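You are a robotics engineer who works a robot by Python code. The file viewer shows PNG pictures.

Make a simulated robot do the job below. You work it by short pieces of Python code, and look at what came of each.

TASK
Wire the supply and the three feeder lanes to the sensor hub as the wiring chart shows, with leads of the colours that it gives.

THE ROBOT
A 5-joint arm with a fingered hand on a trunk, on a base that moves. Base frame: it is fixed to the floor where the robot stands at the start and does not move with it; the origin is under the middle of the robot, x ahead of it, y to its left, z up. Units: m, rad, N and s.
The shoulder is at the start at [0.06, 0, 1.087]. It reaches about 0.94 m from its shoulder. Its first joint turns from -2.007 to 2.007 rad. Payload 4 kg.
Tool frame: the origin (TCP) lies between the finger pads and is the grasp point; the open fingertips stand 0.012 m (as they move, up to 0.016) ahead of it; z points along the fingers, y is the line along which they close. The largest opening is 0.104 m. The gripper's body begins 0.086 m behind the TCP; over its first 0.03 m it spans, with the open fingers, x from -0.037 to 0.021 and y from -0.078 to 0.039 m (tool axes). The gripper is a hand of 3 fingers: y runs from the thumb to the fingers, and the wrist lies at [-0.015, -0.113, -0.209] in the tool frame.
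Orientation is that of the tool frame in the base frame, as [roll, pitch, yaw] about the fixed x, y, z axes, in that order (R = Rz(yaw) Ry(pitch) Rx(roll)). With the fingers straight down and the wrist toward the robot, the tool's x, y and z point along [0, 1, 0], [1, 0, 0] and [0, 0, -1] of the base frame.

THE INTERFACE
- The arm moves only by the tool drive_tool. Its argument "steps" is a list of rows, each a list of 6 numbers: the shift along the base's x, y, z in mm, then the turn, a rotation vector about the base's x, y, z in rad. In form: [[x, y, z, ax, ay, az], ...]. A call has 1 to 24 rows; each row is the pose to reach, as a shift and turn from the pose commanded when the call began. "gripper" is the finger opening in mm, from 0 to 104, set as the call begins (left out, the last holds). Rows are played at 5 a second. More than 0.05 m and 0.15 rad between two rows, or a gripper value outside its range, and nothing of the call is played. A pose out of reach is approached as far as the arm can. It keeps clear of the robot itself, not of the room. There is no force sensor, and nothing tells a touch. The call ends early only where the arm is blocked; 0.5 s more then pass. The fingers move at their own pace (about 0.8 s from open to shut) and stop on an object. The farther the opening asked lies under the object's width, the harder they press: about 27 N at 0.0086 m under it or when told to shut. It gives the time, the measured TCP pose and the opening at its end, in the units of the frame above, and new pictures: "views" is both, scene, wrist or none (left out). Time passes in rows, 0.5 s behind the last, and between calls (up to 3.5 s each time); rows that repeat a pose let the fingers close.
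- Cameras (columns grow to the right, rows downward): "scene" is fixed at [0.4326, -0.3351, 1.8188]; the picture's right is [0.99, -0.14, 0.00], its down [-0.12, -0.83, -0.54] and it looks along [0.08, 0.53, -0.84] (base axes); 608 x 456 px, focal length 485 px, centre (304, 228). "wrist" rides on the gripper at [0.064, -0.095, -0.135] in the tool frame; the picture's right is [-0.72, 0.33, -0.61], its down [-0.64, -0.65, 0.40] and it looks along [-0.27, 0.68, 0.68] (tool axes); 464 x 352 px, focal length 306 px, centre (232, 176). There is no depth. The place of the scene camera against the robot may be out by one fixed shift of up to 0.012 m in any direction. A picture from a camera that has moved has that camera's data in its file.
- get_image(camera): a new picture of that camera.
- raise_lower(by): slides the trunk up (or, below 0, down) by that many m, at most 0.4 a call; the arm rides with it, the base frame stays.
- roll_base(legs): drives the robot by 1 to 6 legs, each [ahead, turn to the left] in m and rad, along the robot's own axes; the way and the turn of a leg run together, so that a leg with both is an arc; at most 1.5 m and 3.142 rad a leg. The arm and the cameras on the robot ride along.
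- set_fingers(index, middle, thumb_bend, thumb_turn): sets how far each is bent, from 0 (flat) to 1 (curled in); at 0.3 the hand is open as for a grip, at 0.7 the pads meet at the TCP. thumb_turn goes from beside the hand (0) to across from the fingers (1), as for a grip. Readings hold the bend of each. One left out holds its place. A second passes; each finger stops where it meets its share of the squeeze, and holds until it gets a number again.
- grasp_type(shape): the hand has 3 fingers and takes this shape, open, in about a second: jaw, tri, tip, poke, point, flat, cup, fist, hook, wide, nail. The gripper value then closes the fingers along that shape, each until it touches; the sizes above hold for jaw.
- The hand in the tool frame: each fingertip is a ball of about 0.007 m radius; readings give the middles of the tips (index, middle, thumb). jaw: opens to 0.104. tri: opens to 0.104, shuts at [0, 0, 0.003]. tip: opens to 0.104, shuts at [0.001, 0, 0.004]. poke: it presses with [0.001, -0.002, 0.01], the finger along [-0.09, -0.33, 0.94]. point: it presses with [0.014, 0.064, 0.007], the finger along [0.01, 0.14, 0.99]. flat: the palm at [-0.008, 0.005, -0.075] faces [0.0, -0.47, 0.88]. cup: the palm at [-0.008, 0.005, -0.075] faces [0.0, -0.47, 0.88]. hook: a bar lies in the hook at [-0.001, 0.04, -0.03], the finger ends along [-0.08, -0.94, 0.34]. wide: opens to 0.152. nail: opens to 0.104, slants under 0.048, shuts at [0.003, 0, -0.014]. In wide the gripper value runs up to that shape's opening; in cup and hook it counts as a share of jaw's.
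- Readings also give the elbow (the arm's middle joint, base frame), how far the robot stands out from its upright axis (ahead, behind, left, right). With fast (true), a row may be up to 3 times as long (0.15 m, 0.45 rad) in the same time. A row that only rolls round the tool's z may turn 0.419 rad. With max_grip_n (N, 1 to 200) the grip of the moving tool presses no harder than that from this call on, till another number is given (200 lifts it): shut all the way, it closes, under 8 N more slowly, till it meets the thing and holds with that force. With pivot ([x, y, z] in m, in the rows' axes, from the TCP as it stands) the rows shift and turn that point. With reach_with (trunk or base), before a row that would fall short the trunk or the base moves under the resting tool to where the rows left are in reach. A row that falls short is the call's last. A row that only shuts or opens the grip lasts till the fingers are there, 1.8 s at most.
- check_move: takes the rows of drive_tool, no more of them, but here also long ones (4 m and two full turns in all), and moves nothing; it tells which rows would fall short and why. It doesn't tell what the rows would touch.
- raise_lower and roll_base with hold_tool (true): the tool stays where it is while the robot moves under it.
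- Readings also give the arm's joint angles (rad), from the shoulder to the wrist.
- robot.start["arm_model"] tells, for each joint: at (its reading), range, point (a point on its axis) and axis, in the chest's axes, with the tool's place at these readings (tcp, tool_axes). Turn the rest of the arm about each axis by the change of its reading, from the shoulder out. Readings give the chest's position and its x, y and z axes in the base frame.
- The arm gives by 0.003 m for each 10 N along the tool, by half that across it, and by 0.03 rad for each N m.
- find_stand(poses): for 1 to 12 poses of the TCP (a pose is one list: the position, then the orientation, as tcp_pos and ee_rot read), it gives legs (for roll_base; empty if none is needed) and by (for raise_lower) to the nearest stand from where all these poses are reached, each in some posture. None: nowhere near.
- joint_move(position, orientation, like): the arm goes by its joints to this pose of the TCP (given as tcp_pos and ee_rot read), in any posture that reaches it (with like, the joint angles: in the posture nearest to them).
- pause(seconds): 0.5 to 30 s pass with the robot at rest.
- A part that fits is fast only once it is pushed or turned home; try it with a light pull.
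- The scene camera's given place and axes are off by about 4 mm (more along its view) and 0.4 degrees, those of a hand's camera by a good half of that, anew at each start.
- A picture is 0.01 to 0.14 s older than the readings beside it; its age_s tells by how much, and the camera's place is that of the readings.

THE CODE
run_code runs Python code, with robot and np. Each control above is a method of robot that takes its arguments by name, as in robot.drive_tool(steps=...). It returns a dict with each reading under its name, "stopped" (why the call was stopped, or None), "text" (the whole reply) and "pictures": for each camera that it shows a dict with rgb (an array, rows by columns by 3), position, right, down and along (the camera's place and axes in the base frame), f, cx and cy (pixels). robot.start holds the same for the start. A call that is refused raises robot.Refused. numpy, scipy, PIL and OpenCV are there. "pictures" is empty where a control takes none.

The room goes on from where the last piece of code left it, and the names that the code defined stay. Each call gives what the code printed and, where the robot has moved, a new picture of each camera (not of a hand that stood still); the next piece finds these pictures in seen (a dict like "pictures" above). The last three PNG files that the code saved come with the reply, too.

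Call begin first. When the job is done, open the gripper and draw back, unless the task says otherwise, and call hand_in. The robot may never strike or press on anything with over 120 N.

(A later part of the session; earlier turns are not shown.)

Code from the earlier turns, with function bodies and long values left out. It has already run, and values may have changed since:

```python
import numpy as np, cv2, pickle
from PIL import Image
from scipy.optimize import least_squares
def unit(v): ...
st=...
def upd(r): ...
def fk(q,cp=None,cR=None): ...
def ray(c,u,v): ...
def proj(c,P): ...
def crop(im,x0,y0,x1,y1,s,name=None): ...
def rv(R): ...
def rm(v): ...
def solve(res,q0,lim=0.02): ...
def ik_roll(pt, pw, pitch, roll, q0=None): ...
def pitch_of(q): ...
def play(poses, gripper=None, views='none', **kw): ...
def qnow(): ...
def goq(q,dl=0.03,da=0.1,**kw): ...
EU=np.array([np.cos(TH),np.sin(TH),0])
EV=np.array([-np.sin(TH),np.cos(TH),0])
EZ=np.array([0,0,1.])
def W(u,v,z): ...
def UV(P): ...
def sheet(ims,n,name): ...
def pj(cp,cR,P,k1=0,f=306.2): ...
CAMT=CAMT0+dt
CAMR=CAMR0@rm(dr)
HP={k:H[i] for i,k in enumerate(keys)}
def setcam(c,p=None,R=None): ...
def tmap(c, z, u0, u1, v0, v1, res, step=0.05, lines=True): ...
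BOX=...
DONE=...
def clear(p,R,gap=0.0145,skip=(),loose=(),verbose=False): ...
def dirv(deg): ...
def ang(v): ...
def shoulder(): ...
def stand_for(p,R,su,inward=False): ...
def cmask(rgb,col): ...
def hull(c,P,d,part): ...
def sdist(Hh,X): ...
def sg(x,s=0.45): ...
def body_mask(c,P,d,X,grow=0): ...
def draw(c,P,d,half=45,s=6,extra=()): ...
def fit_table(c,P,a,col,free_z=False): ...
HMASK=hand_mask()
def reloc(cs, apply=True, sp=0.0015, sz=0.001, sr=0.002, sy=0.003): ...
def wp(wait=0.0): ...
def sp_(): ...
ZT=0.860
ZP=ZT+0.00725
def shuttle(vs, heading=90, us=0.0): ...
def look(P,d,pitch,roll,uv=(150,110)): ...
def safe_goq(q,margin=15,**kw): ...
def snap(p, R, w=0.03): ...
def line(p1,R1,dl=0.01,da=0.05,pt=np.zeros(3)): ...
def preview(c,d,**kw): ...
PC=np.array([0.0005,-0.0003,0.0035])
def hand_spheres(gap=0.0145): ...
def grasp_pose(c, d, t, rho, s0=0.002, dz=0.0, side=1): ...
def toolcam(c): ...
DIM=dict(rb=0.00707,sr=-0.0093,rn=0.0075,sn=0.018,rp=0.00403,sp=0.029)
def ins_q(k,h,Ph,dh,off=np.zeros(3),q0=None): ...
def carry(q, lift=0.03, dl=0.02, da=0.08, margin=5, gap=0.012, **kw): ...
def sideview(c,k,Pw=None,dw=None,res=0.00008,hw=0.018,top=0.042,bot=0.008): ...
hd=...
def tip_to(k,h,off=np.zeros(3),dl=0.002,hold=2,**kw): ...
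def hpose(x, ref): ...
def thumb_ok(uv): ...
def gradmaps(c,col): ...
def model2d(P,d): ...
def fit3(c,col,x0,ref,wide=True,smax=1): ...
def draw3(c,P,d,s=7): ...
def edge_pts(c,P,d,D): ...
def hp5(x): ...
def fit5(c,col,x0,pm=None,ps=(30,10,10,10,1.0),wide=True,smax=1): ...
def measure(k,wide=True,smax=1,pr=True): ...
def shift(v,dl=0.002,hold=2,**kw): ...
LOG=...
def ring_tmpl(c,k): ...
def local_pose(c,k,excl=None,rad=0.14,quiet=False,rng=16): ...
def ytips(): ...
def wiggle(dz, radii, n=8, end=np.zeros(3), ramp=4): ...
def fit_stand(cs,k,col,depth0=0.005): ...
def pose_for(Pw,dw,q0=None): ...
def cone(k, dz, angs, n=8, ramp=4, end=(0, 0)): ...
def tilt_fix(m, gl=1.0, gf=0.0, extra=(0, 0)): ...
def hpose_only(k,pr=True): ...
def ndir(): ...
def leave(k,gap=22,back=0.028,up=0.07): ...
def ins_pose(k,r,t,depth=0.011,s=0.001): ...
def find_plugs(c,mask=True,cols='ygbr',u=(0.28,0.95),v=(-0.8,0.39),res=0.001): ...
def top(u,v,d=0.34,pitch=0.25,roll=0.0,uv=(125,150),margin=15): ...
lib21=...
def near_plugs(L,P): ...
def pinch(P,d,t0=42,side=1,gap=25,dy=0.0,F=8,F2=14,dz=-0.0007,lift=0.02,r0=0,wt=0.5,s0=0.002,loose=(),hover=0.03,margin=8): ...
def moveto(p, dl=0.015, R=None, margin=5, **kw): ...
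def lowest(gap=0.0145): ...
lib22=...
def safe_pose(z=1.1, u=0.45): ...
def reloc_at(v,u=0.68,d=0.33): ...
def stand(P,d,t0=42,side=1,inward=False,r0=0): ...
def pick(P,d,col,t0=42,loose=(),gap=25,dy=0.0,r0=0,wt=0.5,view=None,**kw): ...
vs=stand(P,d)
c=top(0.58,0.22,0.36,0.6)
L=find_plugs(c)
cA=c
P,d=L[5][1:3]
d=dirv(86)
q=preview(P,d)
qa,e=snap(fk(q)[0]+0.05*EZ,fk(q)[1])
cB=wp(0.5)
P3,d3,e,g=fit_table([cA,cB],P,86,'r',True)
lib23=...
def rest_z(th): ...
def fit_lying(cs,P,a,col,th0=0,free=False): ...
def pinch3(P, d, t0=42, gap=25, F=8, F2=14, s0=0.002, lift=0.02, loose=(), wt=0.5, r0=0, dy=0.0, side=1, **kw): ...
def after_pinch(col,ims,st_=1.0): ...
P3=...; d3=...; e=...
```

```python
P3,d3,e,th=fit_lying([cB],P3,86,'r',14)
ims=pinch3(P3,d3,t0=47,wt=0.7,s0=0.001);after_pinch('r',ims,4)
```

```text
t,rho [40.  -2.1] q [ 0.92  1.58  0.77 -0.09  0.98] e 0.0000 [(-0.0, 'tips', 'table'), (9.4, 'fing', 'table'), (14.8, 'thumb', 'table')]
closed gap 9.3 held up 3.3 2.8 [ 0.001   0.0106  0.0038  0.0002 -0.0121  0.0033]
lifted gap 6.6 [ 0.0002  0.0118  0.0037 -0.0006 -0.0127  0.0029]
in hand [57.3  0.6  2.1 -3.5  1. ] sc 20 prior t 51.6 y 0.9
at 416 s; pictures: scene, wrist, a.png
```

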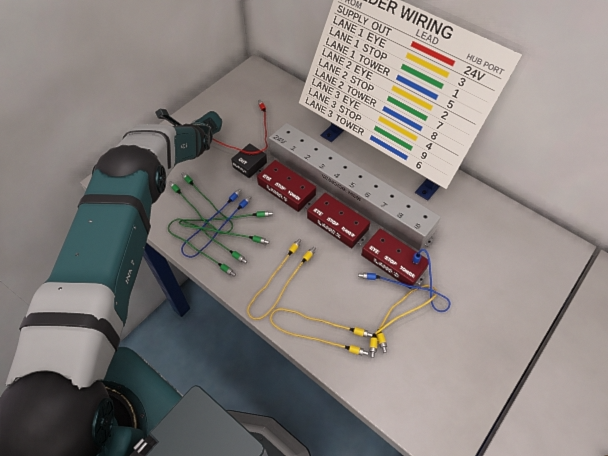

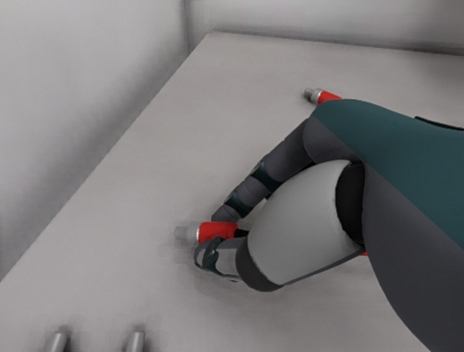

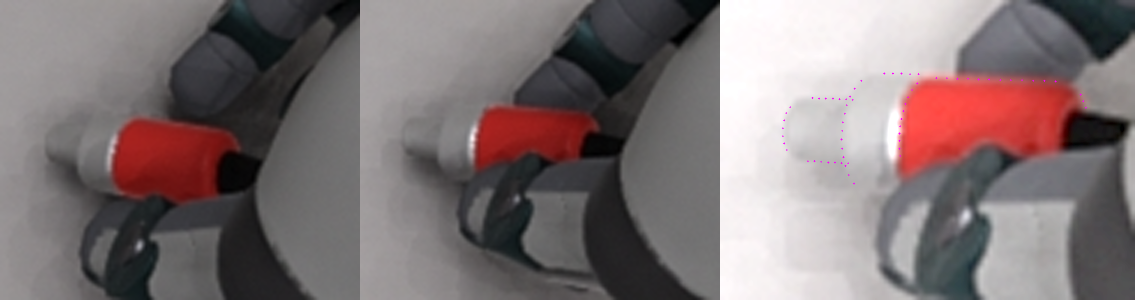

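```python
moveto(W(0.56,0.25,1.0),dl=0.012);s1=sp_()
q=ins_q('S',0.05,hd.P,hd.d,off=W(0,0.05,0));carry(q,lift=0.01);s2=sp_()
tip_to('S',0.012,dl=0.008);s3=sp_();hd.ps[0]=4
m=measure('S')
Image.fromarray(np.hstack([cv2.resize(crop(s['rgb'],170,80,300,200,3.8),(494,455)) for s in (s1,s2)]+[m['im']])).save('a.png')
```

```text
holes [('S', [-0.4, 0.2])] dUV [0.1 0.2 0.2] rot [0.1 0.  0. ]
x [54.9  0.9  1.9 -3.7  1.1] sc 30 | tip-hole: fwd -0.98 left 1.01 up 12.08 | lean fwd -2.0 left 1.4 | held up 0.17
at 426 s; pictures: scene, wrist, a.png
```

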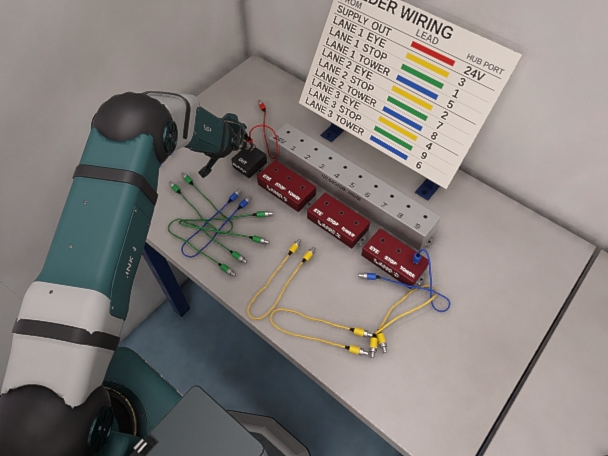

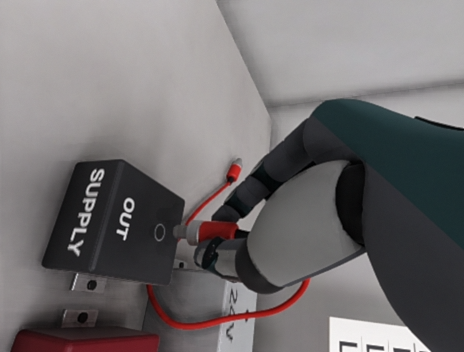

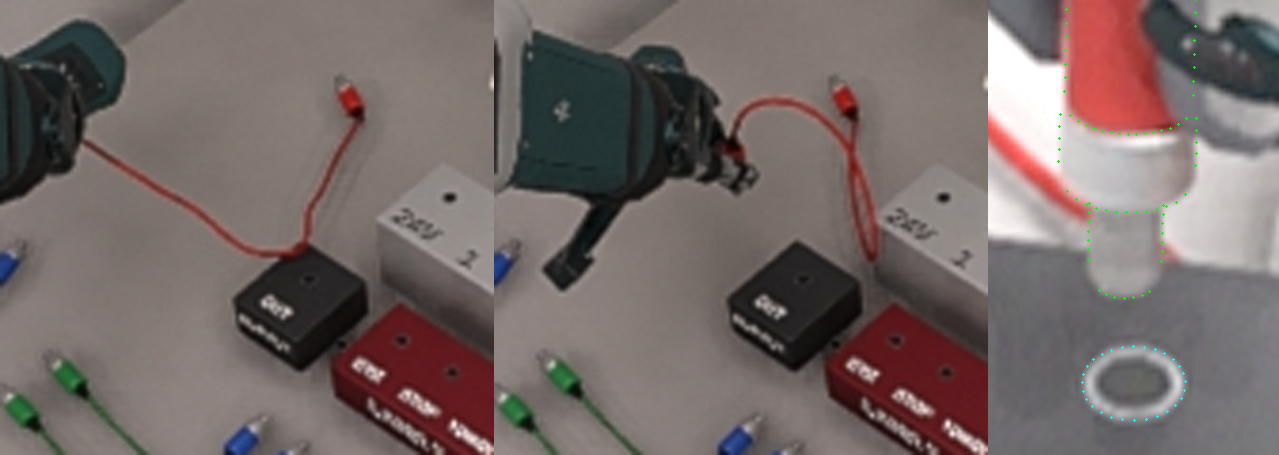

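```python
lib24 = r'''
def smax_now(dz=0):
    return min(0.03,max(0.018,DIM['sp']+hd.m['e'][2]+dz-0.003))
def true_up(m):
    # height of the tip if it really is on the hole's axis
    v=HP[hd.k]-m['c']['position'];return m['e'][2]-(m['e']@m['f'])*v[2]/np.hypot(v[0],v[1])
def enter(k,fo=0.0):
    hd.k=k;hd.ims=[];hd.pm[0]=hd.x[0];hd.ps[0]=1.0
    tip_to(k,0.0035,dl=0.003);m=measure(k,pr=False)
    shift(-m['e']+0.0018*EZ+fo*m['f']);m=measure(k,False,pr=False);hd.ims.append(m['im'])
    for i in range(2):
        el=m['e']-fo*m['f']
        if np.hypot(*el[:2])<0.0006: break
        shift(-el*[0.8,0.8,0]+(0.0014-el[2])*EZ);m=measure(k,False,pr=False)
    el=m['e']-fo*m['f'];shift(-el*[0.6,0.6,1]-0.0015*EZ,dl=0.001);b0=hd.bias[2];m=measure(k,False,0.025,pr=False);hd.ims.append(m['im'])
    shift(-0.0015*EZ,dl=0.001);m=measure(k,False,0.023,pr=False);hd.ims.append(m['im']);hd.b0=b0
    print('true up %.2f'%(true_up(m)*1e3),'load %.1f'%((hd.bias[2]-b0)*1e3),'gap',st.gap);return m
def rock(k,load,angs=(2.5,1.5),gl=1.0,gf=0.0):
    m=hd.m;tilt_fix(m,gl,gf)
    cone(k,max(0.0005,load+0.001-(hd.bias[2]-hd.b0)),angs);m=measure(k,True,0.018,pr=False);hd.ims.append(m['im'])
    print('   true up %.2f'%(true_up(m)*1e3),'load %.1f'%((hd.bias[2]-hd.b0)*1e3),'nh',m['c']['nh']);return m
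def show(n=5): sheet(hd.ims[-n:],min(n,len(hd.ims)),'a.png')
'''
open('lib24.py','w').write(lib24);exec(lib24)
m=enter('S');show()
```

```text
x [54.9  0.9  1.9 -4.6  1. ] sc 28 | tip-hole: fwd -0.36 left -0.65 up 3.93 | lean fwd -0.5 left -0.8 | held up 0.63
x [55.1  0.9  2.  -4.1  1.1] sc 32 | tip-hole: fwd 0.11 left 0.19 up 1.19 | lean fwd -0.1 left -0.5 | held up -0.06
x [54.8  0.9  2.2 -2.5  1.1] sc 27 | tip-hole: fwd 0.62 left 0.89 up -1.03 | lean fwd 0.7 left 1.0 | held up 0.19
x [55.1  0.8  2.5 -3.8  1.1] sc 27 | tip-hole: fwd 0.47 left 0.21 up -1.69 | lean fwd 0.1 left -0.2 | held up 0.72
true up -1.42 load 0.8 gap 0.0084
at 430 s; pictures: scene, wrist, a.png
```

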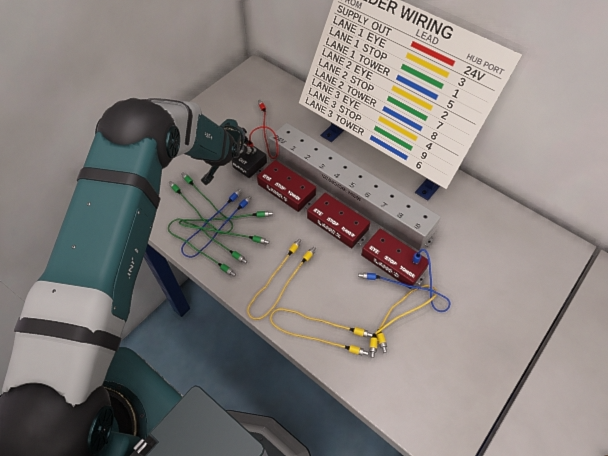

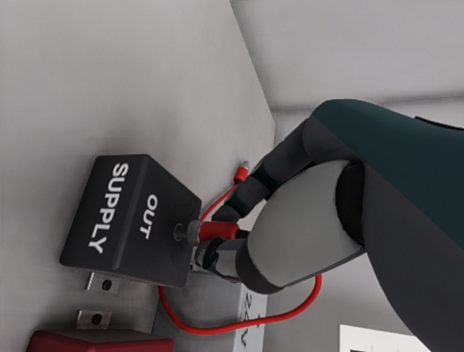

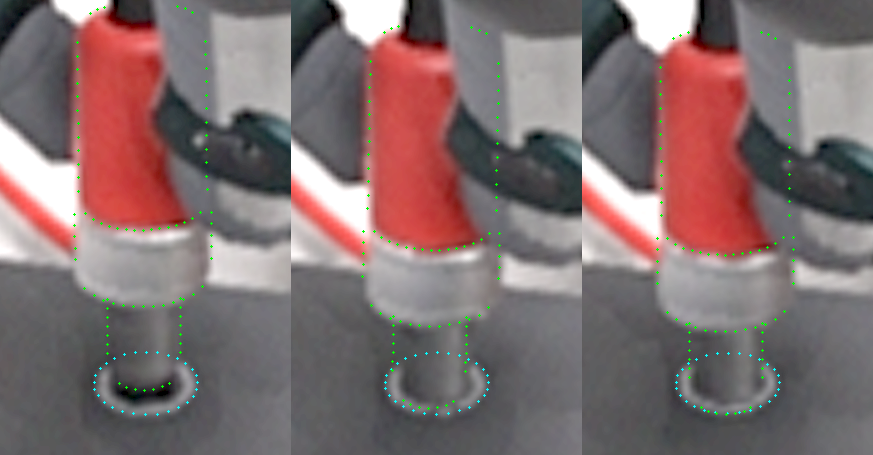

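```python
play([(st.Cp,st.CR)]*2,gripper=0,max_grip_n=22)
for i in range(5):
    m=rock('S',0.003 if i==0 else 0.004)
    if true_up(m)<-0.0103 or hd.x[1]<-3.2 or hd.x[2]>6: break
show();print(st.gap,st.tips[[0,2]].ravel())
```

```text
x [55.   2.4  2.8 -5.8  1.1] sc 20 | tip-hole: fwd -1.61 left 0.49 up -5.30 | lean fwd -1.2 left -1.6 | held up 0.00
   true up -6.21 load 0.1 nh 0
x [54.9  1.9  3.7 -6.   1.1] sc 20 | tip-hole: fwd -1.31 left 0.30 up -9.39 | lean fwd -1.4 left -0.1 | held up 0.00
   true up -10.08 load 0.1 nh 0
x [55.1  1.9  3.7 -6.6  1.1] sc 24 | tip-hole: fwd -1.38 left 0.07 up -14.26 | lean fwd -1.6 left -0.5 | held up 0.00
   true up -14.95 load 0.1 nh 0
0.0069 [ 0.0013  0.0103  0.0043 -0.0002 -0.0115  0.0032]
at 444 s; pictures: scene, wrist, a.png
```

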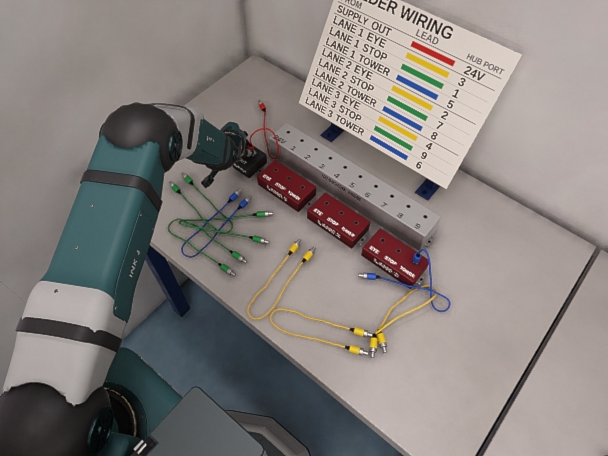

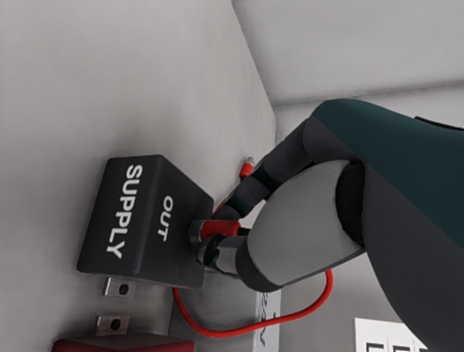

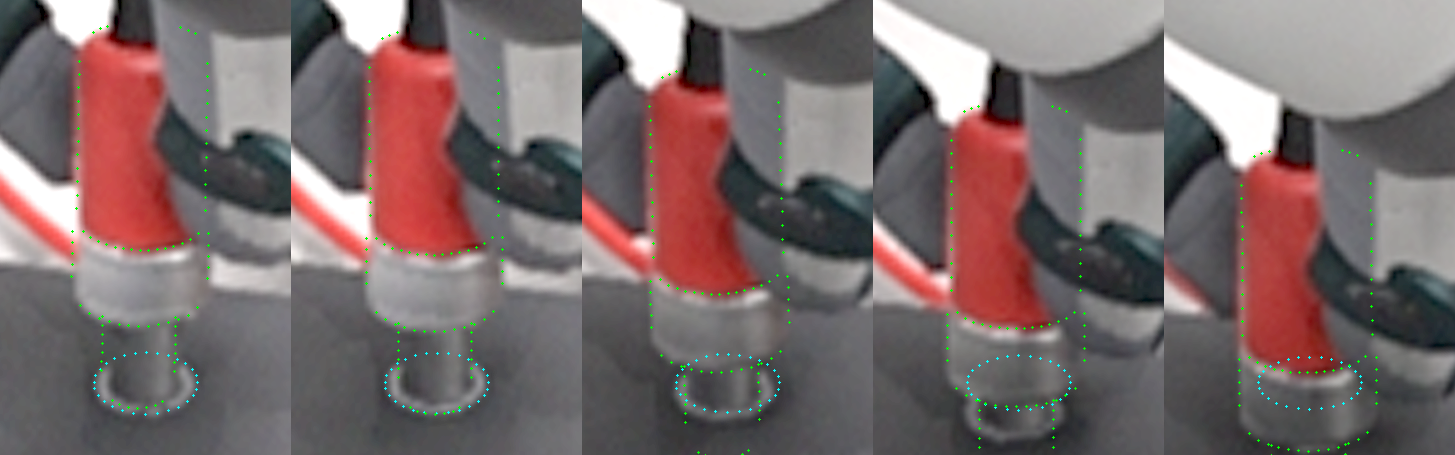

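```python
lib25 = r'''
def box_hit(c,uv):
    o,d=ray(c,*uv);o=UV(o);d=UV(d);best=None
    for b,(u0,u1,v0,v1,z) in BOX.items():
        lo=np.array([u0,v0,ZT]);hi=np.array([u1,v1,z]);t0=(lo-o)/d;t1=(hi-o)/d;tn=np.minimum(t0,t1);tf=np.maximum(t0,t1)
        if tn.max()<tf.min() and tn.max()>0 and (best is None or tn.max()<best[0]):
            X=o+d*tn.max();ax=tn.argmax();inner=all(lo[i]+0.002<X[i]<hi[i]-0.002 for i in range(3) if i!=ax);best=(tn.max(),X,ax,inner,b)
    return best
def make_ref(c,k):
    g=c['rgb'][...,1].copy();m=(1-cv2.dilate(HMASK,np.ones((13,13),np.uint8)));m[205:265,150:260]=0
    for col in 'ygb': m[cv2.dilate((cmask(c['rgb'],col)>0.2).astype(np.uint8),np.ones((13,13),np.uint8))>0]=0
    m[:12]=0;m[-12:]=0;m[:,:12]=0;m[:,-12:]=0
    pts=cv2.goodFeaturesToTrack(cv2.GaussianBlur(g,(0,0),0.8),150,0.02,7,mask=m,blockSize=7);F=[]
    for uv in pts[:,0]:
        h=box_hit(c,uv+0.5)
        if h is None or not h[3] or h[2]==1: continue
        X=W(*h[1])
        if np.linalg.norm(X-HP[k])<(0.16 if k[0]=='H' else 0.11): F.append((np.round(uv).astype(int),X,h[2]))
    F.sort(key=lambda f:np.linalg.norm(f[1]-HP[k]));hd.ref_=(c,F[:30],k);return len(F)
def track_pose(c,rng=18,quiet=True):
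    c0,F,k=hd.ref_;setcam(c);g0=c0['rgb'][...,1].astype(np.float32);G=cv2.copyMakeBorder(c['rgb'][...,1].astype(np.float32),60,60,60,60,cv2.BORDER_REPLICATE);maps=[];h=6
    for uv,X,ax in F:
        u=proj(c,X)
        if not(8<u[0]<456 and 8<u[1]<344): continue
        ui=np.floor(u).astype(int);N=EZ if ax==2 else EU
        U_,V_=np.meshgrid(ui[0]+np.arange(-h,h+1)+.5,ui[1]+np.arange(-h,h+1)+.5)
        D=c['along']+((U_-c['cx'])/c['f'])[...,None]*c['right']+((V_-c['cy'])/c['f'])[...,None]*c['down']
        Y=c['position']+D*(((X-c['position'])@N)/(D@N))[...,None];m=proj(c0,Y).astype(np.float32)
        T=cv2.remap(g0,m[...,0]-.5,m[...,1]-.5,cv2.INTER_CUBIC)
        S=cv2.matchTemplate(G[ui[1]+60-h-rng:ui[1]+61+h+rng,ui[0]+60-h-rng:ui[0]+61+h+rng],T,cv2.TM_CCOEFF_NORMED);maps.append((X,u,S))
    tot=sum(cv2.dilate(np.maximum(S,0)**4,np.ones((3,3)))+np.maximum(S,0)**4 for _,_,S in maps);i0,j0=np.unravel_index(tot.argmax(),tot.shape);ob=[]
    for X,u,S in maps:
        a,b=max(i0-3,1),max(j0-3,1);s=S[a:min(i0+4,2*rng),b:min(j0+4,2*rng)];i,j=np.unravel_index(s.argmax(),s.shape);i+=a;j+=b
        if S[i,j]<0.75: continue
        di=0.5*(S[i-1,j]-S[i+1,j])/(S[i-1,j]-2*S[i,j]+S[i+1,j]);dj=0.5*(S[i,j-1]-S[i,j+1])/(S[i,j-1]-2*S[i,j]+S[i,j+1])
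        if max(abs(di),abs(dj))<1: ob.append((X,u+[j+dj-rng,i+di-rng]))
    x0=np.r_[c0['Tp']-c0['Cp'],rv(c0['TR']@c0['CR'].T)];Xs=np.array([o[0] for o in ob]);Us=np.array([o[1] for o in ob])
    def res(x):
        p=c['Cp']+x[:3];R=rm(x[3:])@c['CR']
        return np.r_[(x[:3]-x0[:3])/[0.001,0.001,0.005],(x[3:]-x0[3:])/0.004,((pj(p+R@CAMT,R@CAMR,Xs)-Us)/0.25).ravel()]
    x=least_squares(res,x0,x_scale=1e-3,loss='soft_l1').x if len(ob)>=3 else x0
    c['nh']=len(ob);c['Tp'],c['TR']=c['Cp']+x[:3],rm(x[3:])@c['CR'];setcam(c,c['Tp'],c['TR']);return x
def measure(k,wide=True,smax=1,pr=False,c=None):
    c=wp() if c is None else c
    hd.x,sc=fit5(c,hd.col,hd.x,pm=hd.pm,ps=hd.ps,wide=wide,smax=smax);hd.P,hd.d=hp5(hd.x);tc=toolcam(c)
    if smax<0.1: track_pose(c)
    else: local_pose(setcam(c),k,[hull(tc,hd.P,hd.d,'pin'),hull(tc,hd.P,hd.d,'nut')],quiet=not pr)
    Pw=c['Tp']+c['TR']@hd.P;dw=c['TR']@hd.d;e=Pw+DIM['sp']*dw-HP[k]
    f=unit((HP[k]-c['position'])*[1,1,0]);l=np.cross(EZ,f)
    hd.bias=(Pw+DIM['sp']*dw)-(c['Cp']+c['CR']@(hd.P+DIM['sp']*hd.d))
    print('x',np.round(hd.x,1),'sc %.0f nh %d| fwd %.1f left %.1f up %.2f | lean %.1f %.1f | held %.1f'%(sc,c['nh'],e@f*1e3,e@l*1e3,e[2]*1e3,np.degrees(dw@f),np.degrees(dw@l),hd.bias[2]*1e3))
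    hd.m=dict(c=c,e=e,f=f,l=l,dw=dw,x=hd.x.copy(),im=sideview(c,k,Pw,dw,res=0.00014,hw=0.015,top=0.04,bot=0.01));LOG.append(hd.m)
    if smax>=0.1 and e[2]>0.0003 and c['nh']>0: make_ref(c,k)
    return hd.m
'''
open('lib25.py','w').write(lib25);exec(lib25)
old=LOG[-6:];print(make_ref(old[0]['c'],'S'));hd.ims=[]
for m_ in old[1:]:
    hd.x=m_['x'];m=measure('S',False,0.018,c=m_['c']);hd.ims.append(m['im']);print(true_up(m))
show()
```

```text
25
x [55.1  0.7  2.2 -4.4  1.1] sc 26 nh 25| fwd 0.2 left -0.2 up -1.13 | lean -0.4 -0.8 | held 0.1
-0.001007709333360319
x [54.9  0.8  2.4 -4.9  1. ] sc 20 nh 25| fwd -0.3 left -0.2 up -1.84 | lean -0.7 -0.9 | held 0.6
-0.0019891359974809155
x [55.   2.4  2.8 -5.8  1.1] sc 20 nh 25| fwd -2.1 left 0.0 up -4.43 | lean -1.2 -1.6 | held 0.9
-0.005643541822870547
x [55.4  1.7  3.9 -4.6  1.3] sc 22 nh 25| fwd -0.6 left 0.6 up -6.22 | lean 0.0 0.8 | held 2.9
-0.006542657508321634
x [54.9  2.   3.7 -6.6  1. ] sc 23 nh 25| fwd -1.8 left 0.5 up -10.82 | lean -1.5 -0.2 | held 3.5
-0.011753003005198302
at 444 s; pictures: a.png
```

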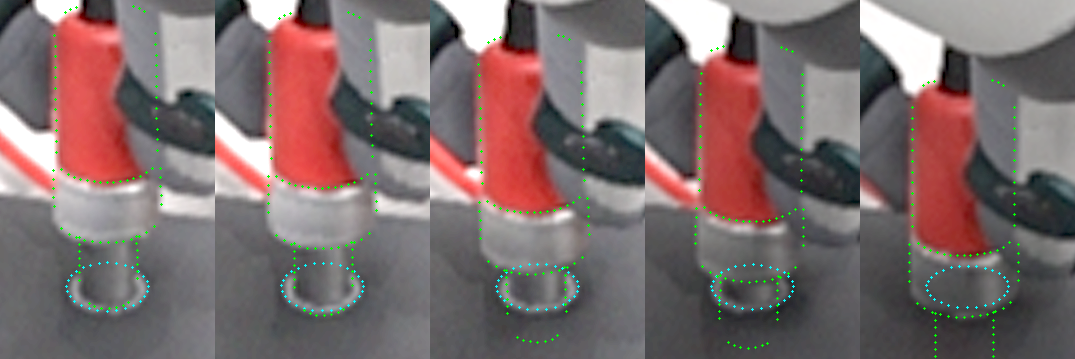

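```python
lib26 = r'''
def true_up(m):
    B=m['e']-0.019*m['dw'];v=HP[hd.k]+B-m['c']['position'];return m['e'][2]-(B@m['f'])*v[2]/np.hypot(v[0],v[1])
def finish(k,back=0.028,gap=21,push=0.0055):
    cone(k,max(0.0005,push-(hd.bias[2]-hd.b0)),[1.2,0.8]);m=measure(k,True,0.018);u1=true_up(m);hd.ims=[m['im']]
    shift((hd.bias[2]-hd.b0+0.003)*EZ,dl=0.0015);m=measure(k,False,0.018);u2=true_up(m);pull=hd.b0-hd.bias[2];hd.ims.append(m['im'])
    print('home %.2f, under pull %.2f (pull %.1f mm)'%(u1*1e3,u2*1e3,pull*1e3))
    shift(-(pull+0.004)*EZ,dl=0.002);m=measure(k,False,0.018);u3=true_up(m)
    if not(u1<-0.0102 and u2<u1+0.0007 and u3<-0.0102): print('NOT HOME');return False
    shift((hd.bias[2]-hd.b0-0.0005)*EZ)
    play([(st.Cp,st.CR)]*4,gripper=gap);c=wp();track_pose(c);hd.ims.append(sideview(c,k,HP[k]+0.018*EZ,-EZ,res=0.00014,hw=0.015,top=0.04,bot=0.01))
    DONE[k]=hd.col
    n=unit(ndir()*[1,1,0]);R=st.CR.copy();p=st.Cp.copy()
    q,e=snap(p+back*n+0.02*EZ,R);play(line(*fk(q),dl=0.007))
    q,e=snap(p+(back+0.025)*n+0.09*EZ,R);play(line(*fk(q),dl=0.015));return True
def seat(k,nmax=6):
    play([(st.Cp,st.CR)]*2,gripper=0,max_grip_n=22)
    for i in range(nmax):
        m=rock(k,0.003 if i==0 else 0.004)
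        if true_up(m)<-0.0103: return True
        if hd.x[1]<-3.3 or hd.x[2]>6.5: print('pinch slipping');return False
    return False
'''
open('lib26.py','w').write(lib26);exec(lib26)
ok=finish('S');show()
if ok:
    safe_pose();c=top(0.72,0.17,0.36,0.85,uv=(130,140));L=find_plugs(c)
```

```text
x [55.   1.8  4.2 -6.8  1.1] sc 20 nh 25| fwd -1.9 left 0.5 up -10.88 | lean -1.4 -0.4 | held 4.9
x [55.   1.8  2.2 -5.   1.1] sc 19 nh 24| fwd -0.6 left 0.6 up -11.34 | lean -0.6 0.8 | held -1.5
home -11.54, under pull -11.56 (pull 1.5 mm)
x [54.9  1.7  3.  -5.   1. ] sc 26 nh 25| fwd -0.8 left 0.9 up -11.20 | lean -0.4 1.1 | held 3.3
0 r U 0.7946 V 0.1976 ang 65.8 err 0.19
at 464 s; pictures: scene, wrist, a.png
```

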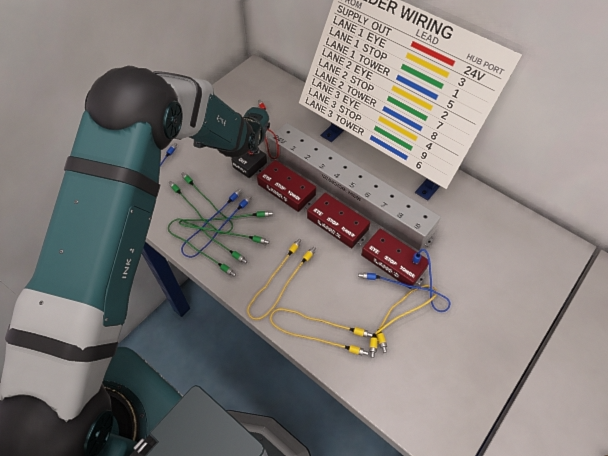

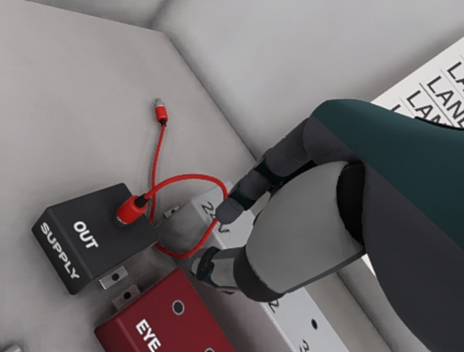

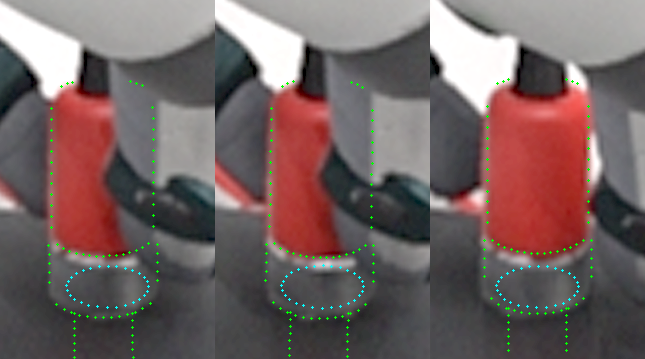

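```python
safe_pose();shuttle(-0.45);c=reloc_at(-0.27)
c=top(0.50,-0.44,0.33,0.1,uv=(120,150));L=find_plugs(c);cA=c
c=top(0.56,-0.45,0.24,0.2,uv=(120,150));cB=c
Image.fromarray(np.hstack([crop(cA['rgb'],0,30,240,330,3),crop(cB['rgb'],20,60,200,240,5)])).save('a.png')
```

```text
shoulder [ 0.001  -0.4493  1.2861] heading 90.7
reloc holes [['H5', 'H6', 'H7', 'H8', 'H9', '2E', '2S', '2T', '3E', '3S']] shift UV [-0.4062  0.0604  1.0884] rot [ 1.6864  0.9083 -2.3661] cost 4.6
0 y U 0.4501 V -0.4398 ang -35.0 err 0.42
1 y U 0.4011 V -0.4146 ang -67.5 err 0.12
2 y U 0.4378 V -0.3992 ang -67.3 err 0.12
3 b U 0.5585 V -0.3458 ang 123.8 err 0.12
at 475 s; pictures: scene, wrist, a.png
```

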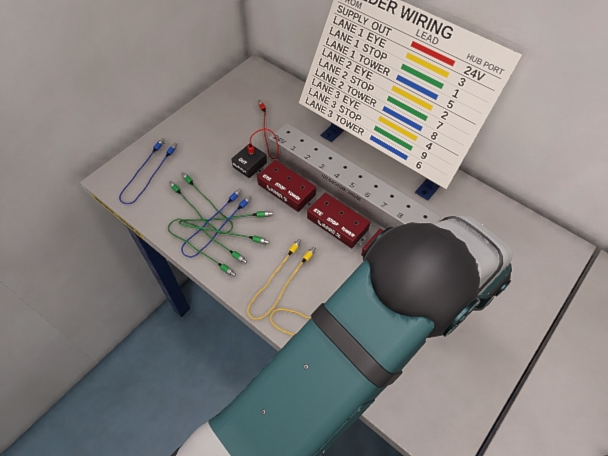

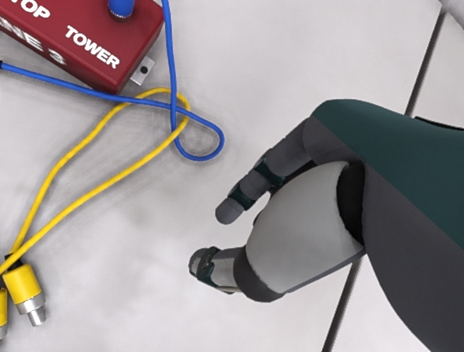

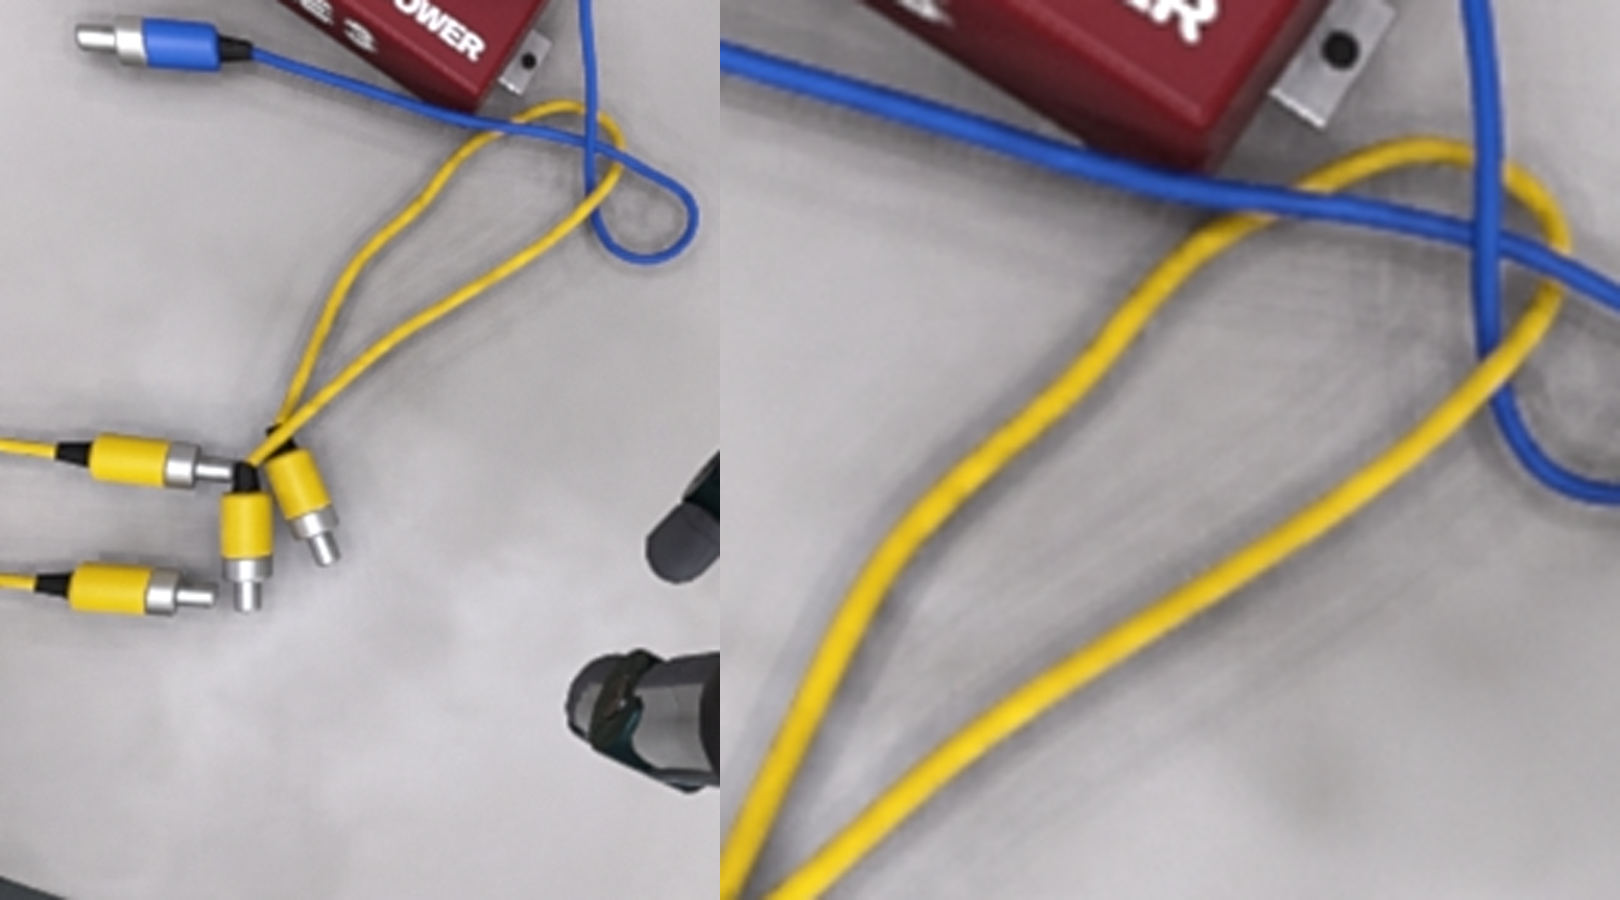

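```python
lib27 = r'''
def held_dir():
    t=np.radians(hd.t);return np.array([hd.side*np.cos(t),0,np.sin(t)])
def place_q(u,v,a,h=0.0045,q7=None,wz=0.5):
    # held plug's middle over (u,v), pointing a; lowest tip h over the table
    dt=held_dir();best=[];w=st.cR.T@(W(u,v,0.9)-shoulder())
    for s7 in ([-2.4,-1.2,0,1.2,2.4] if q7 is None else [q7]):
        z=ZP+0.01;q=np.array([-np.arctan2(w[1],w[0]),1.0,1.5,0.4,s7])
        for it in range(3):
            def res(q):
                p,R=fk(q);dw=R@dt;return np.r_[(p+R@PC-W(u,v,z))*5,0.3*np.radians((ang(dw)-a+180)%360-180),wz*0.3*dw[2],0.003*pitch_of(q)]
            q,e=solve(res,q);p,R=fk(q);T=hand_spheres(0.0145)['tips'];z+=h-(((p+T[:,:3]@R.T)[:,2]-T[:,3]).min()-ZT)
        cl=[x for x in clear(p,R,0.018) if not(x[1]=='tips' and x[2]=='table')][0]
        if e<0.04 and cl[0]>3: best.append((z-ZP+e*0.2,q,e,cl))
    best.sort(key=lambda b:b[0]);assert best,'no place pose'
    b=best[0];print('place drop %.1f e %.3f pitch %.0f q7 %.2f'%(b[0]*1e3,b[2],np.degrees(pitch_of(b[1])),b[1][4]),b[3]);return b[1]
def put(q,gap=20):
    p,R=fk(q);moveto(p+0.02*EZ,dl=0.01,R=(pitch_of(q),q[4]),margin=3);goq(q,dl=0.005)
    play([(st.Cp,st.CR)]*4,gripper=gap);moveto(st.Cp+0.07*EZ,dl=0.012,margin=-5)
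def pitch_for(u,v,z):
    sh=UV(shoulder())
    for pi in np.arange(0,1.6,0.05):
        D=np.hypot(u-sh[0],v-sh[1])-0.24*np.sin(pi);H=z+0.24*np.cos(pi)-sh[2]
        if 0.27<np.hypot(D,H)<0.655 and H<0.27: return pi
    return 1.5
def fly(u,v,z,q7=None,dl=0.012,pi=None):
    moveto(W(u,v,z),dl=dl,R=(pitch_for(u,v,z) if pi is None else pi,qnow()[4] if q7 is None else q7))
def scn(u0,u1,v0,v1,res=0.0007,s=None):
    s=sp_() if s is None else s;return tmap(s,ZP,u0,u1,v0,v1,res,0.05,False)
def relook(P,d,col,dist=0.27,pitch=None):
    u,v,_=UV(P);c=top(u,v,dist,max(0.15,pitch_for(u,v,0.97)+0.1) if pitch is None else pitch);P1,d1,e,th=fit_lying([c],P,ang(d),col)
    print('relook U %.4f V %.4f ang %.1f tilt %.1f err %.2f'%(*UV(P1)[:2],ang(d1),th,e));return P1,d1,c
'''
open('lib27.py','w').write(lib27);exec(lib27)
P,d=L[1][1:3];vs=stand(P,d,0,-1);safe_pose();shuttle(vs);reloc_at(-0.3)
P,d,c=relook(P,d,'y');d=unit(d*[1,1,0])
ims=pinch(P,d,t0=0,side=-1,gap=24,wt=0.1,F2=16,s0=0.0,loose=[L[2][1:3]]);sheet(ims,3,'a.png')
q=place_q(0.40,-0.555,78)
```

```text
stand V -0.600 r 22.5
shoulder [ 0.0019 -0.5998  1.2854] heading 90.6
reloc holes [['H6', 'H7', 'H8', 'H9', '2S', '2T', '3E', '3S']] shift UV [ 0.3395 -0.6494 -0.324 ] rot [ 0.1295  2.7967 -5.473 ] cost 6.5
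relook U 0.4016 V -0.4143 ang -68.9 tilt -5.5 err 0.14
t,rho [-1.2 -0. ] q [ 1.19  1.01  2.18 -0.7   0.04] e 0.0000 [(-0.7, 'tips', 'table'), (1.6, 'fing', 'loose0'), (5.7, 'tips', 'loose0')]
closed gap 16.1 held up 0.4 0.5 [ 0.0009  0.0116  0.0026  0.0004 -0.0118  0.0019]
lifted gap 13.2 [ 0.0009  0.0116  0.0026 -0.0001 -0.0111  0.0017]
place drop 13.0 e 0.000 pitch -3 q7 -2.73 (8.3, 'fing', 'table')
at 494 s; pictures: scene, wrist, a.png
```

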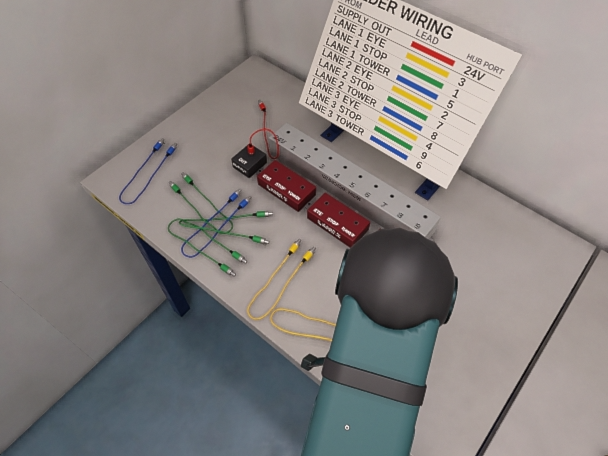

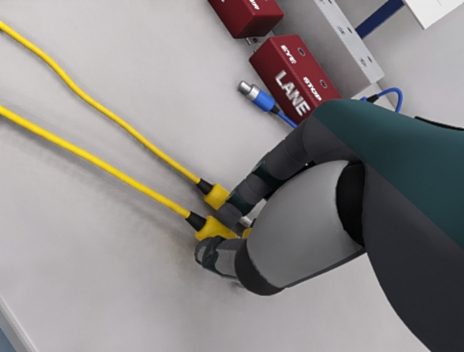

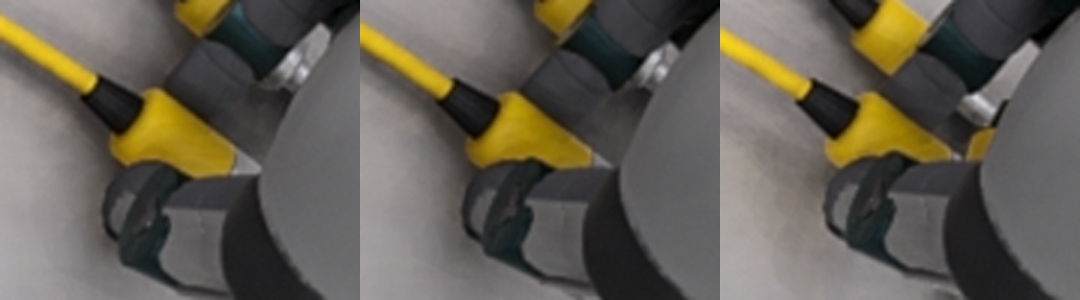

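```python
lib27=lib27.replace("0.003*pitch_of(q)]","0.003*pitch_of(q),1.5*max(0,R[2,1]*-0.015)]").replace("e<0.04","e<0.06");open('lib27.py','w').write(lib27);exec(lib27)
q=place_q(0.40,-0.555,76)
fly(0.39,-0.38,0.98,pi=0.6);fly(0.41,-0.34,1.12,pi=0.7);fly(0.44,-0.36,1.34,pi=1.0);upd(robot.pause(seconds=1.5));im0=wp()['rgb']
fly(0.50,-0.52,1.34,q7=-2.3,pi=1.0);upd(robot.pause(seconds=3));print(st.gap)
```

```text
place drop 14.9 e 0.012 pitch -5 q7 -2.69 (9.0, 'fing', 'table')
0.0124
at 517 s; pictures: scene, wrist
```

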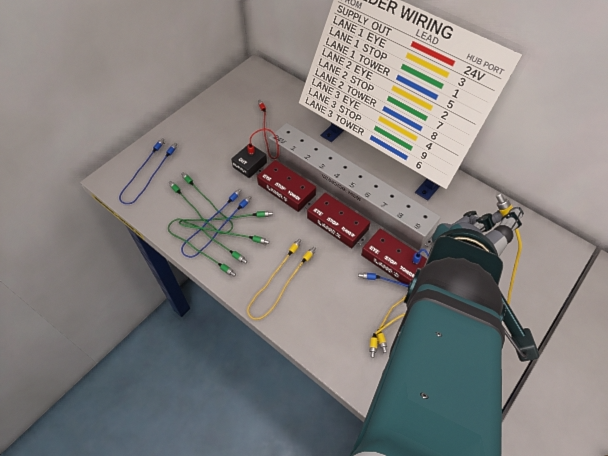

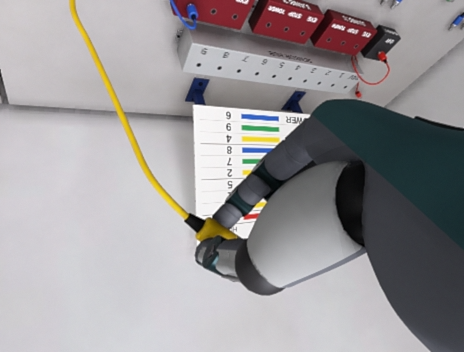

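```python
fly(0.495,-0.505,1.275,pi=0.9);upd(robot.pause(seconds=2))
fly(0.46,-0.58,1.21,pi=0.7);fly(0.425,-0.63,1.135,pi=0.5);fly(0.39,-0.635,1.04,q7=-2.5,pi=0.3);fly(0.395,-0.575,0.94,q7=q[4],pi=0.05)
put(q);c=top(0.47,-0.56,0.36,0.15,uv=(130,150));L=find_plugs(c)
```

```text
0 y U 0.4655 V -0.5865 ang 51.2 err 0.14
1 y U 0.4039 V -0.5552 ang 94.7 err 0.12
at 546 s; pictures: scene, wrist
```

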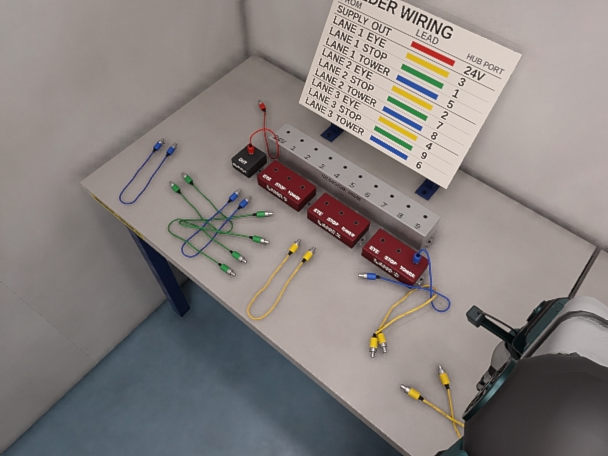

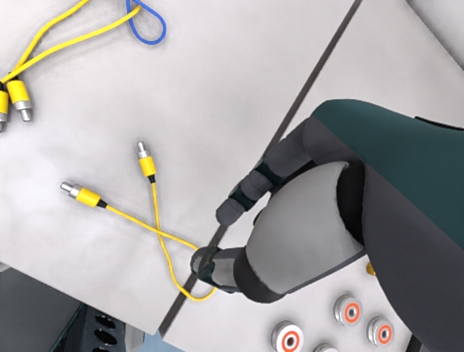

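```python
safe_pose();shuttle(-0.29);reloc_at(-0.25)
c=top(0.44,-0.40,0.27,0.1,uv=(100,130))
PL,dL,e,th=fit_lying([c],W(0.436,-0.432,ZP),-157,'y');print(UV(PL),ang(dL),th,e)
PR,dR,e,th=fit_lying([c],W(0.455,-0.444,ZP),-137,'y');print(UV(PR),ang(dR),th,e)
Image.fromarray(np.hstack([draw(c,PL,dL,45,6),draw(c,PR,dR,45,6)])).save('a.png')
```

```text
shoulder [-0.0008 -0.2892  1.2864] heading 91.0
reloc holes [['H5', 'H6', 'H7', 'H8', '2E', '2S', '2T', '3E']] shift UV [-0.429   0.0796  0.4111] rot [-0.42    3.4417  0.3829] cost 3.4
Traceback (most recent call last):
  File "code81", line 3, in <module>
    c=top(0.44,-0.40,0.27,0.1,uv=(100,130))
AssertionError: (np.float64(0.06227128494774608), array([ 1.9348,  0.759 ,  1.901 ,  0.3816, -0.0631]))
at 553 s; pictures: scene, wrist
```

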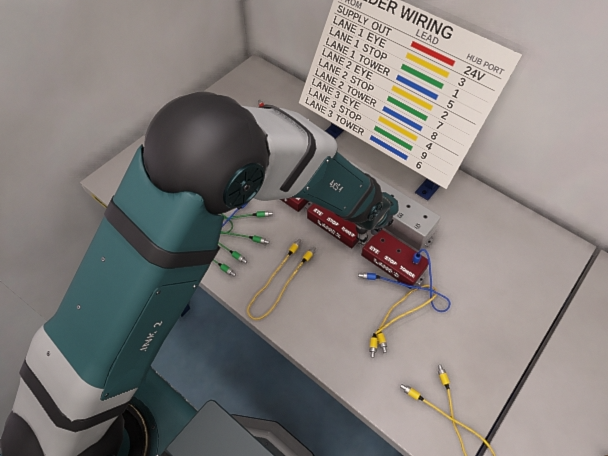

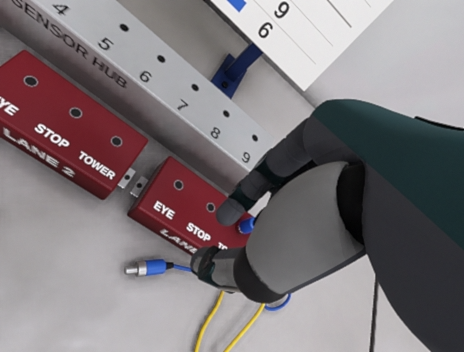

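```python
safe_pose();shuttle(-0.27,heading=62);reloc_at(-0.25)
c=top(0.44,-0.42,0.27,0.15,uv=(110,140))
PL,dL,e,th=fit_lying([c],W(0.436,-0.432,ZP),-157,'y');print(UV(PL),ang(dL),th,e)
PR,dR,e,th=fit_lying([c],W(0.455,-0.444,ZP),-137,'y');print(UV(PR),ang(dR),th,e)
Image.fromarray(np.hstack([draw(c,PL,dL,45,6),draw(c,PR,dR,45,6)])).save('a.png')
```

```text
shoulder [ 0.0276 -0.2709  1.2864] heading 61.7
reloc holes [['H5', 'H6', 'H7', 'H8', '2E', '2S', '2T', '3E']] shift UV [ 0.5473 -0.9621 -0.2477] rot [-0.0949  0.1618 -1.7648] cost 1.4
[ 0.4365 -0.434   0.8675] -150.59323131036604 -0.1955039711818561 0.18229816513817762
[ 0.4541 -0.4381  0.8701] -129.13512842574184 8.816538754323322 0.2990857487913274
at 563 s; pictures: scene, wrist, a.png
```

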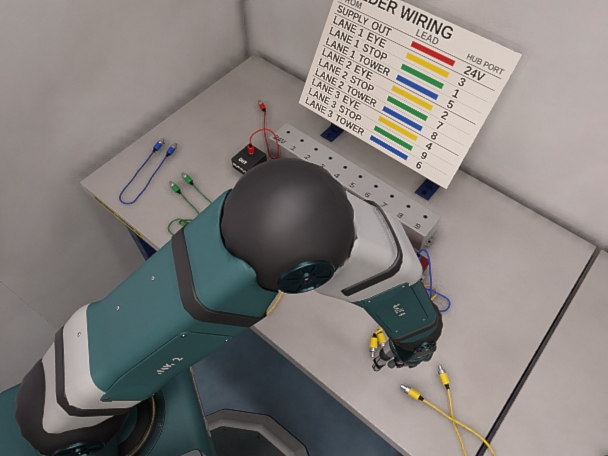

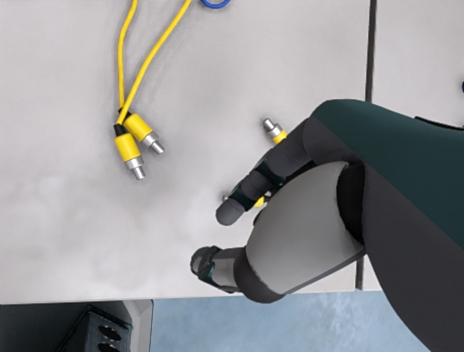

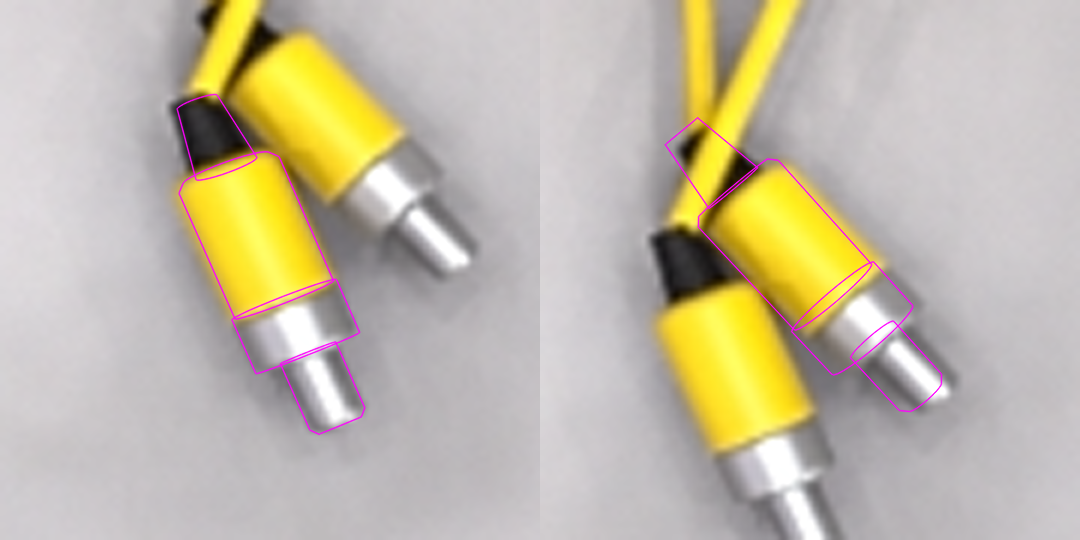

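```python
lib21=lib21.replace("hover=0.03,margin=8):","hover=0.03,margin=8,slide=0.0):").replace("o=R[:,1]*[1,1,0]*dy\n","o=R[:,1]*[1,1,0]*dy+slide*d\n").replace("play(line(p,R,dl=0.002)+[(p,R)]*2)","play(line(p+0.002*EZ,R,dl=0.003));play(line(p,R,dl=0.002)+[(p,R)]*2)")
lib21=lib21.replace("P1=line(p+o+0.002*EZ,R,dl=0.005);play(P1)","P1=line(p+o+0.003*EZ,R,dl=0.005);play(P1)").replace("p+0.002*EZ,R,dl=0.003","p+0.003*EZ,R,dl=0.003")
open('lib21.py','w').write(lib21);exec(lib21)
ims=pinch(PL,unit(dL*[1,1,0]),t0=-38,side=-1,gap=23,wt=0.3,F2=18,s0=0.004,slide=0.022,dy=-0.001);sheet(ims,3,'a.png')
```

```text
t,rho [-30.3   0.5] q [ 1.55  1.14  2.25 -1.06  0.76] e 0.0000 [(-0.7, 'tips', 'table'), (10.5, 'fing', 'table'), (14.1, 'thumb', 'table')]
closed gap 19.4 held up 0.8 0.8 [ 0.0014  0.011   0.0036  0.0013 -0.014   0.0026]
lifted gap 11.7 [ 0.0008  0.0122  0.0032  0.0015 -0.0124  0.003 ]
at 575 s; pictures: scene, wrist, a.png
```

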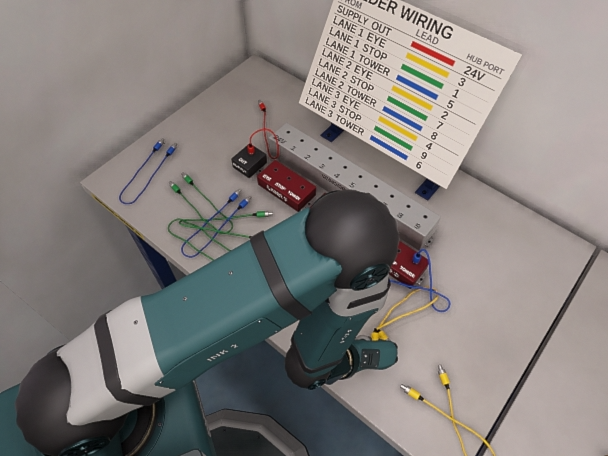

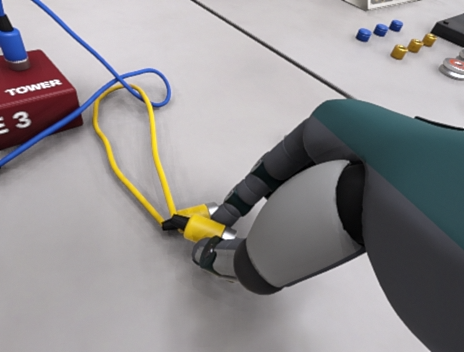

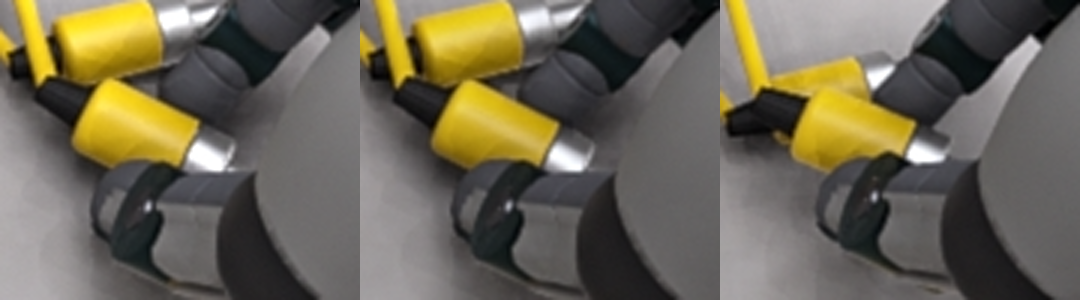

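```python
ims=[]
for u,v,z in [(0.46,-0.47,0.96),(0.52,-0.51,1.05),(0.55,-0.53,1.13),(0.56,-0.54,1.19)]:
    fly(u,v,z,pi=0.6,q7=0.5,dl=0.01);ims.append(crop(sp_()['rgb'],350,220,500,380,3));print(st.gap)
sheet(ims[1:],3,'a.png')
```

```text
0.0113
0.0105
0.0108
0.0108
at 585 s; pictures: scene, wrist, a.png
```

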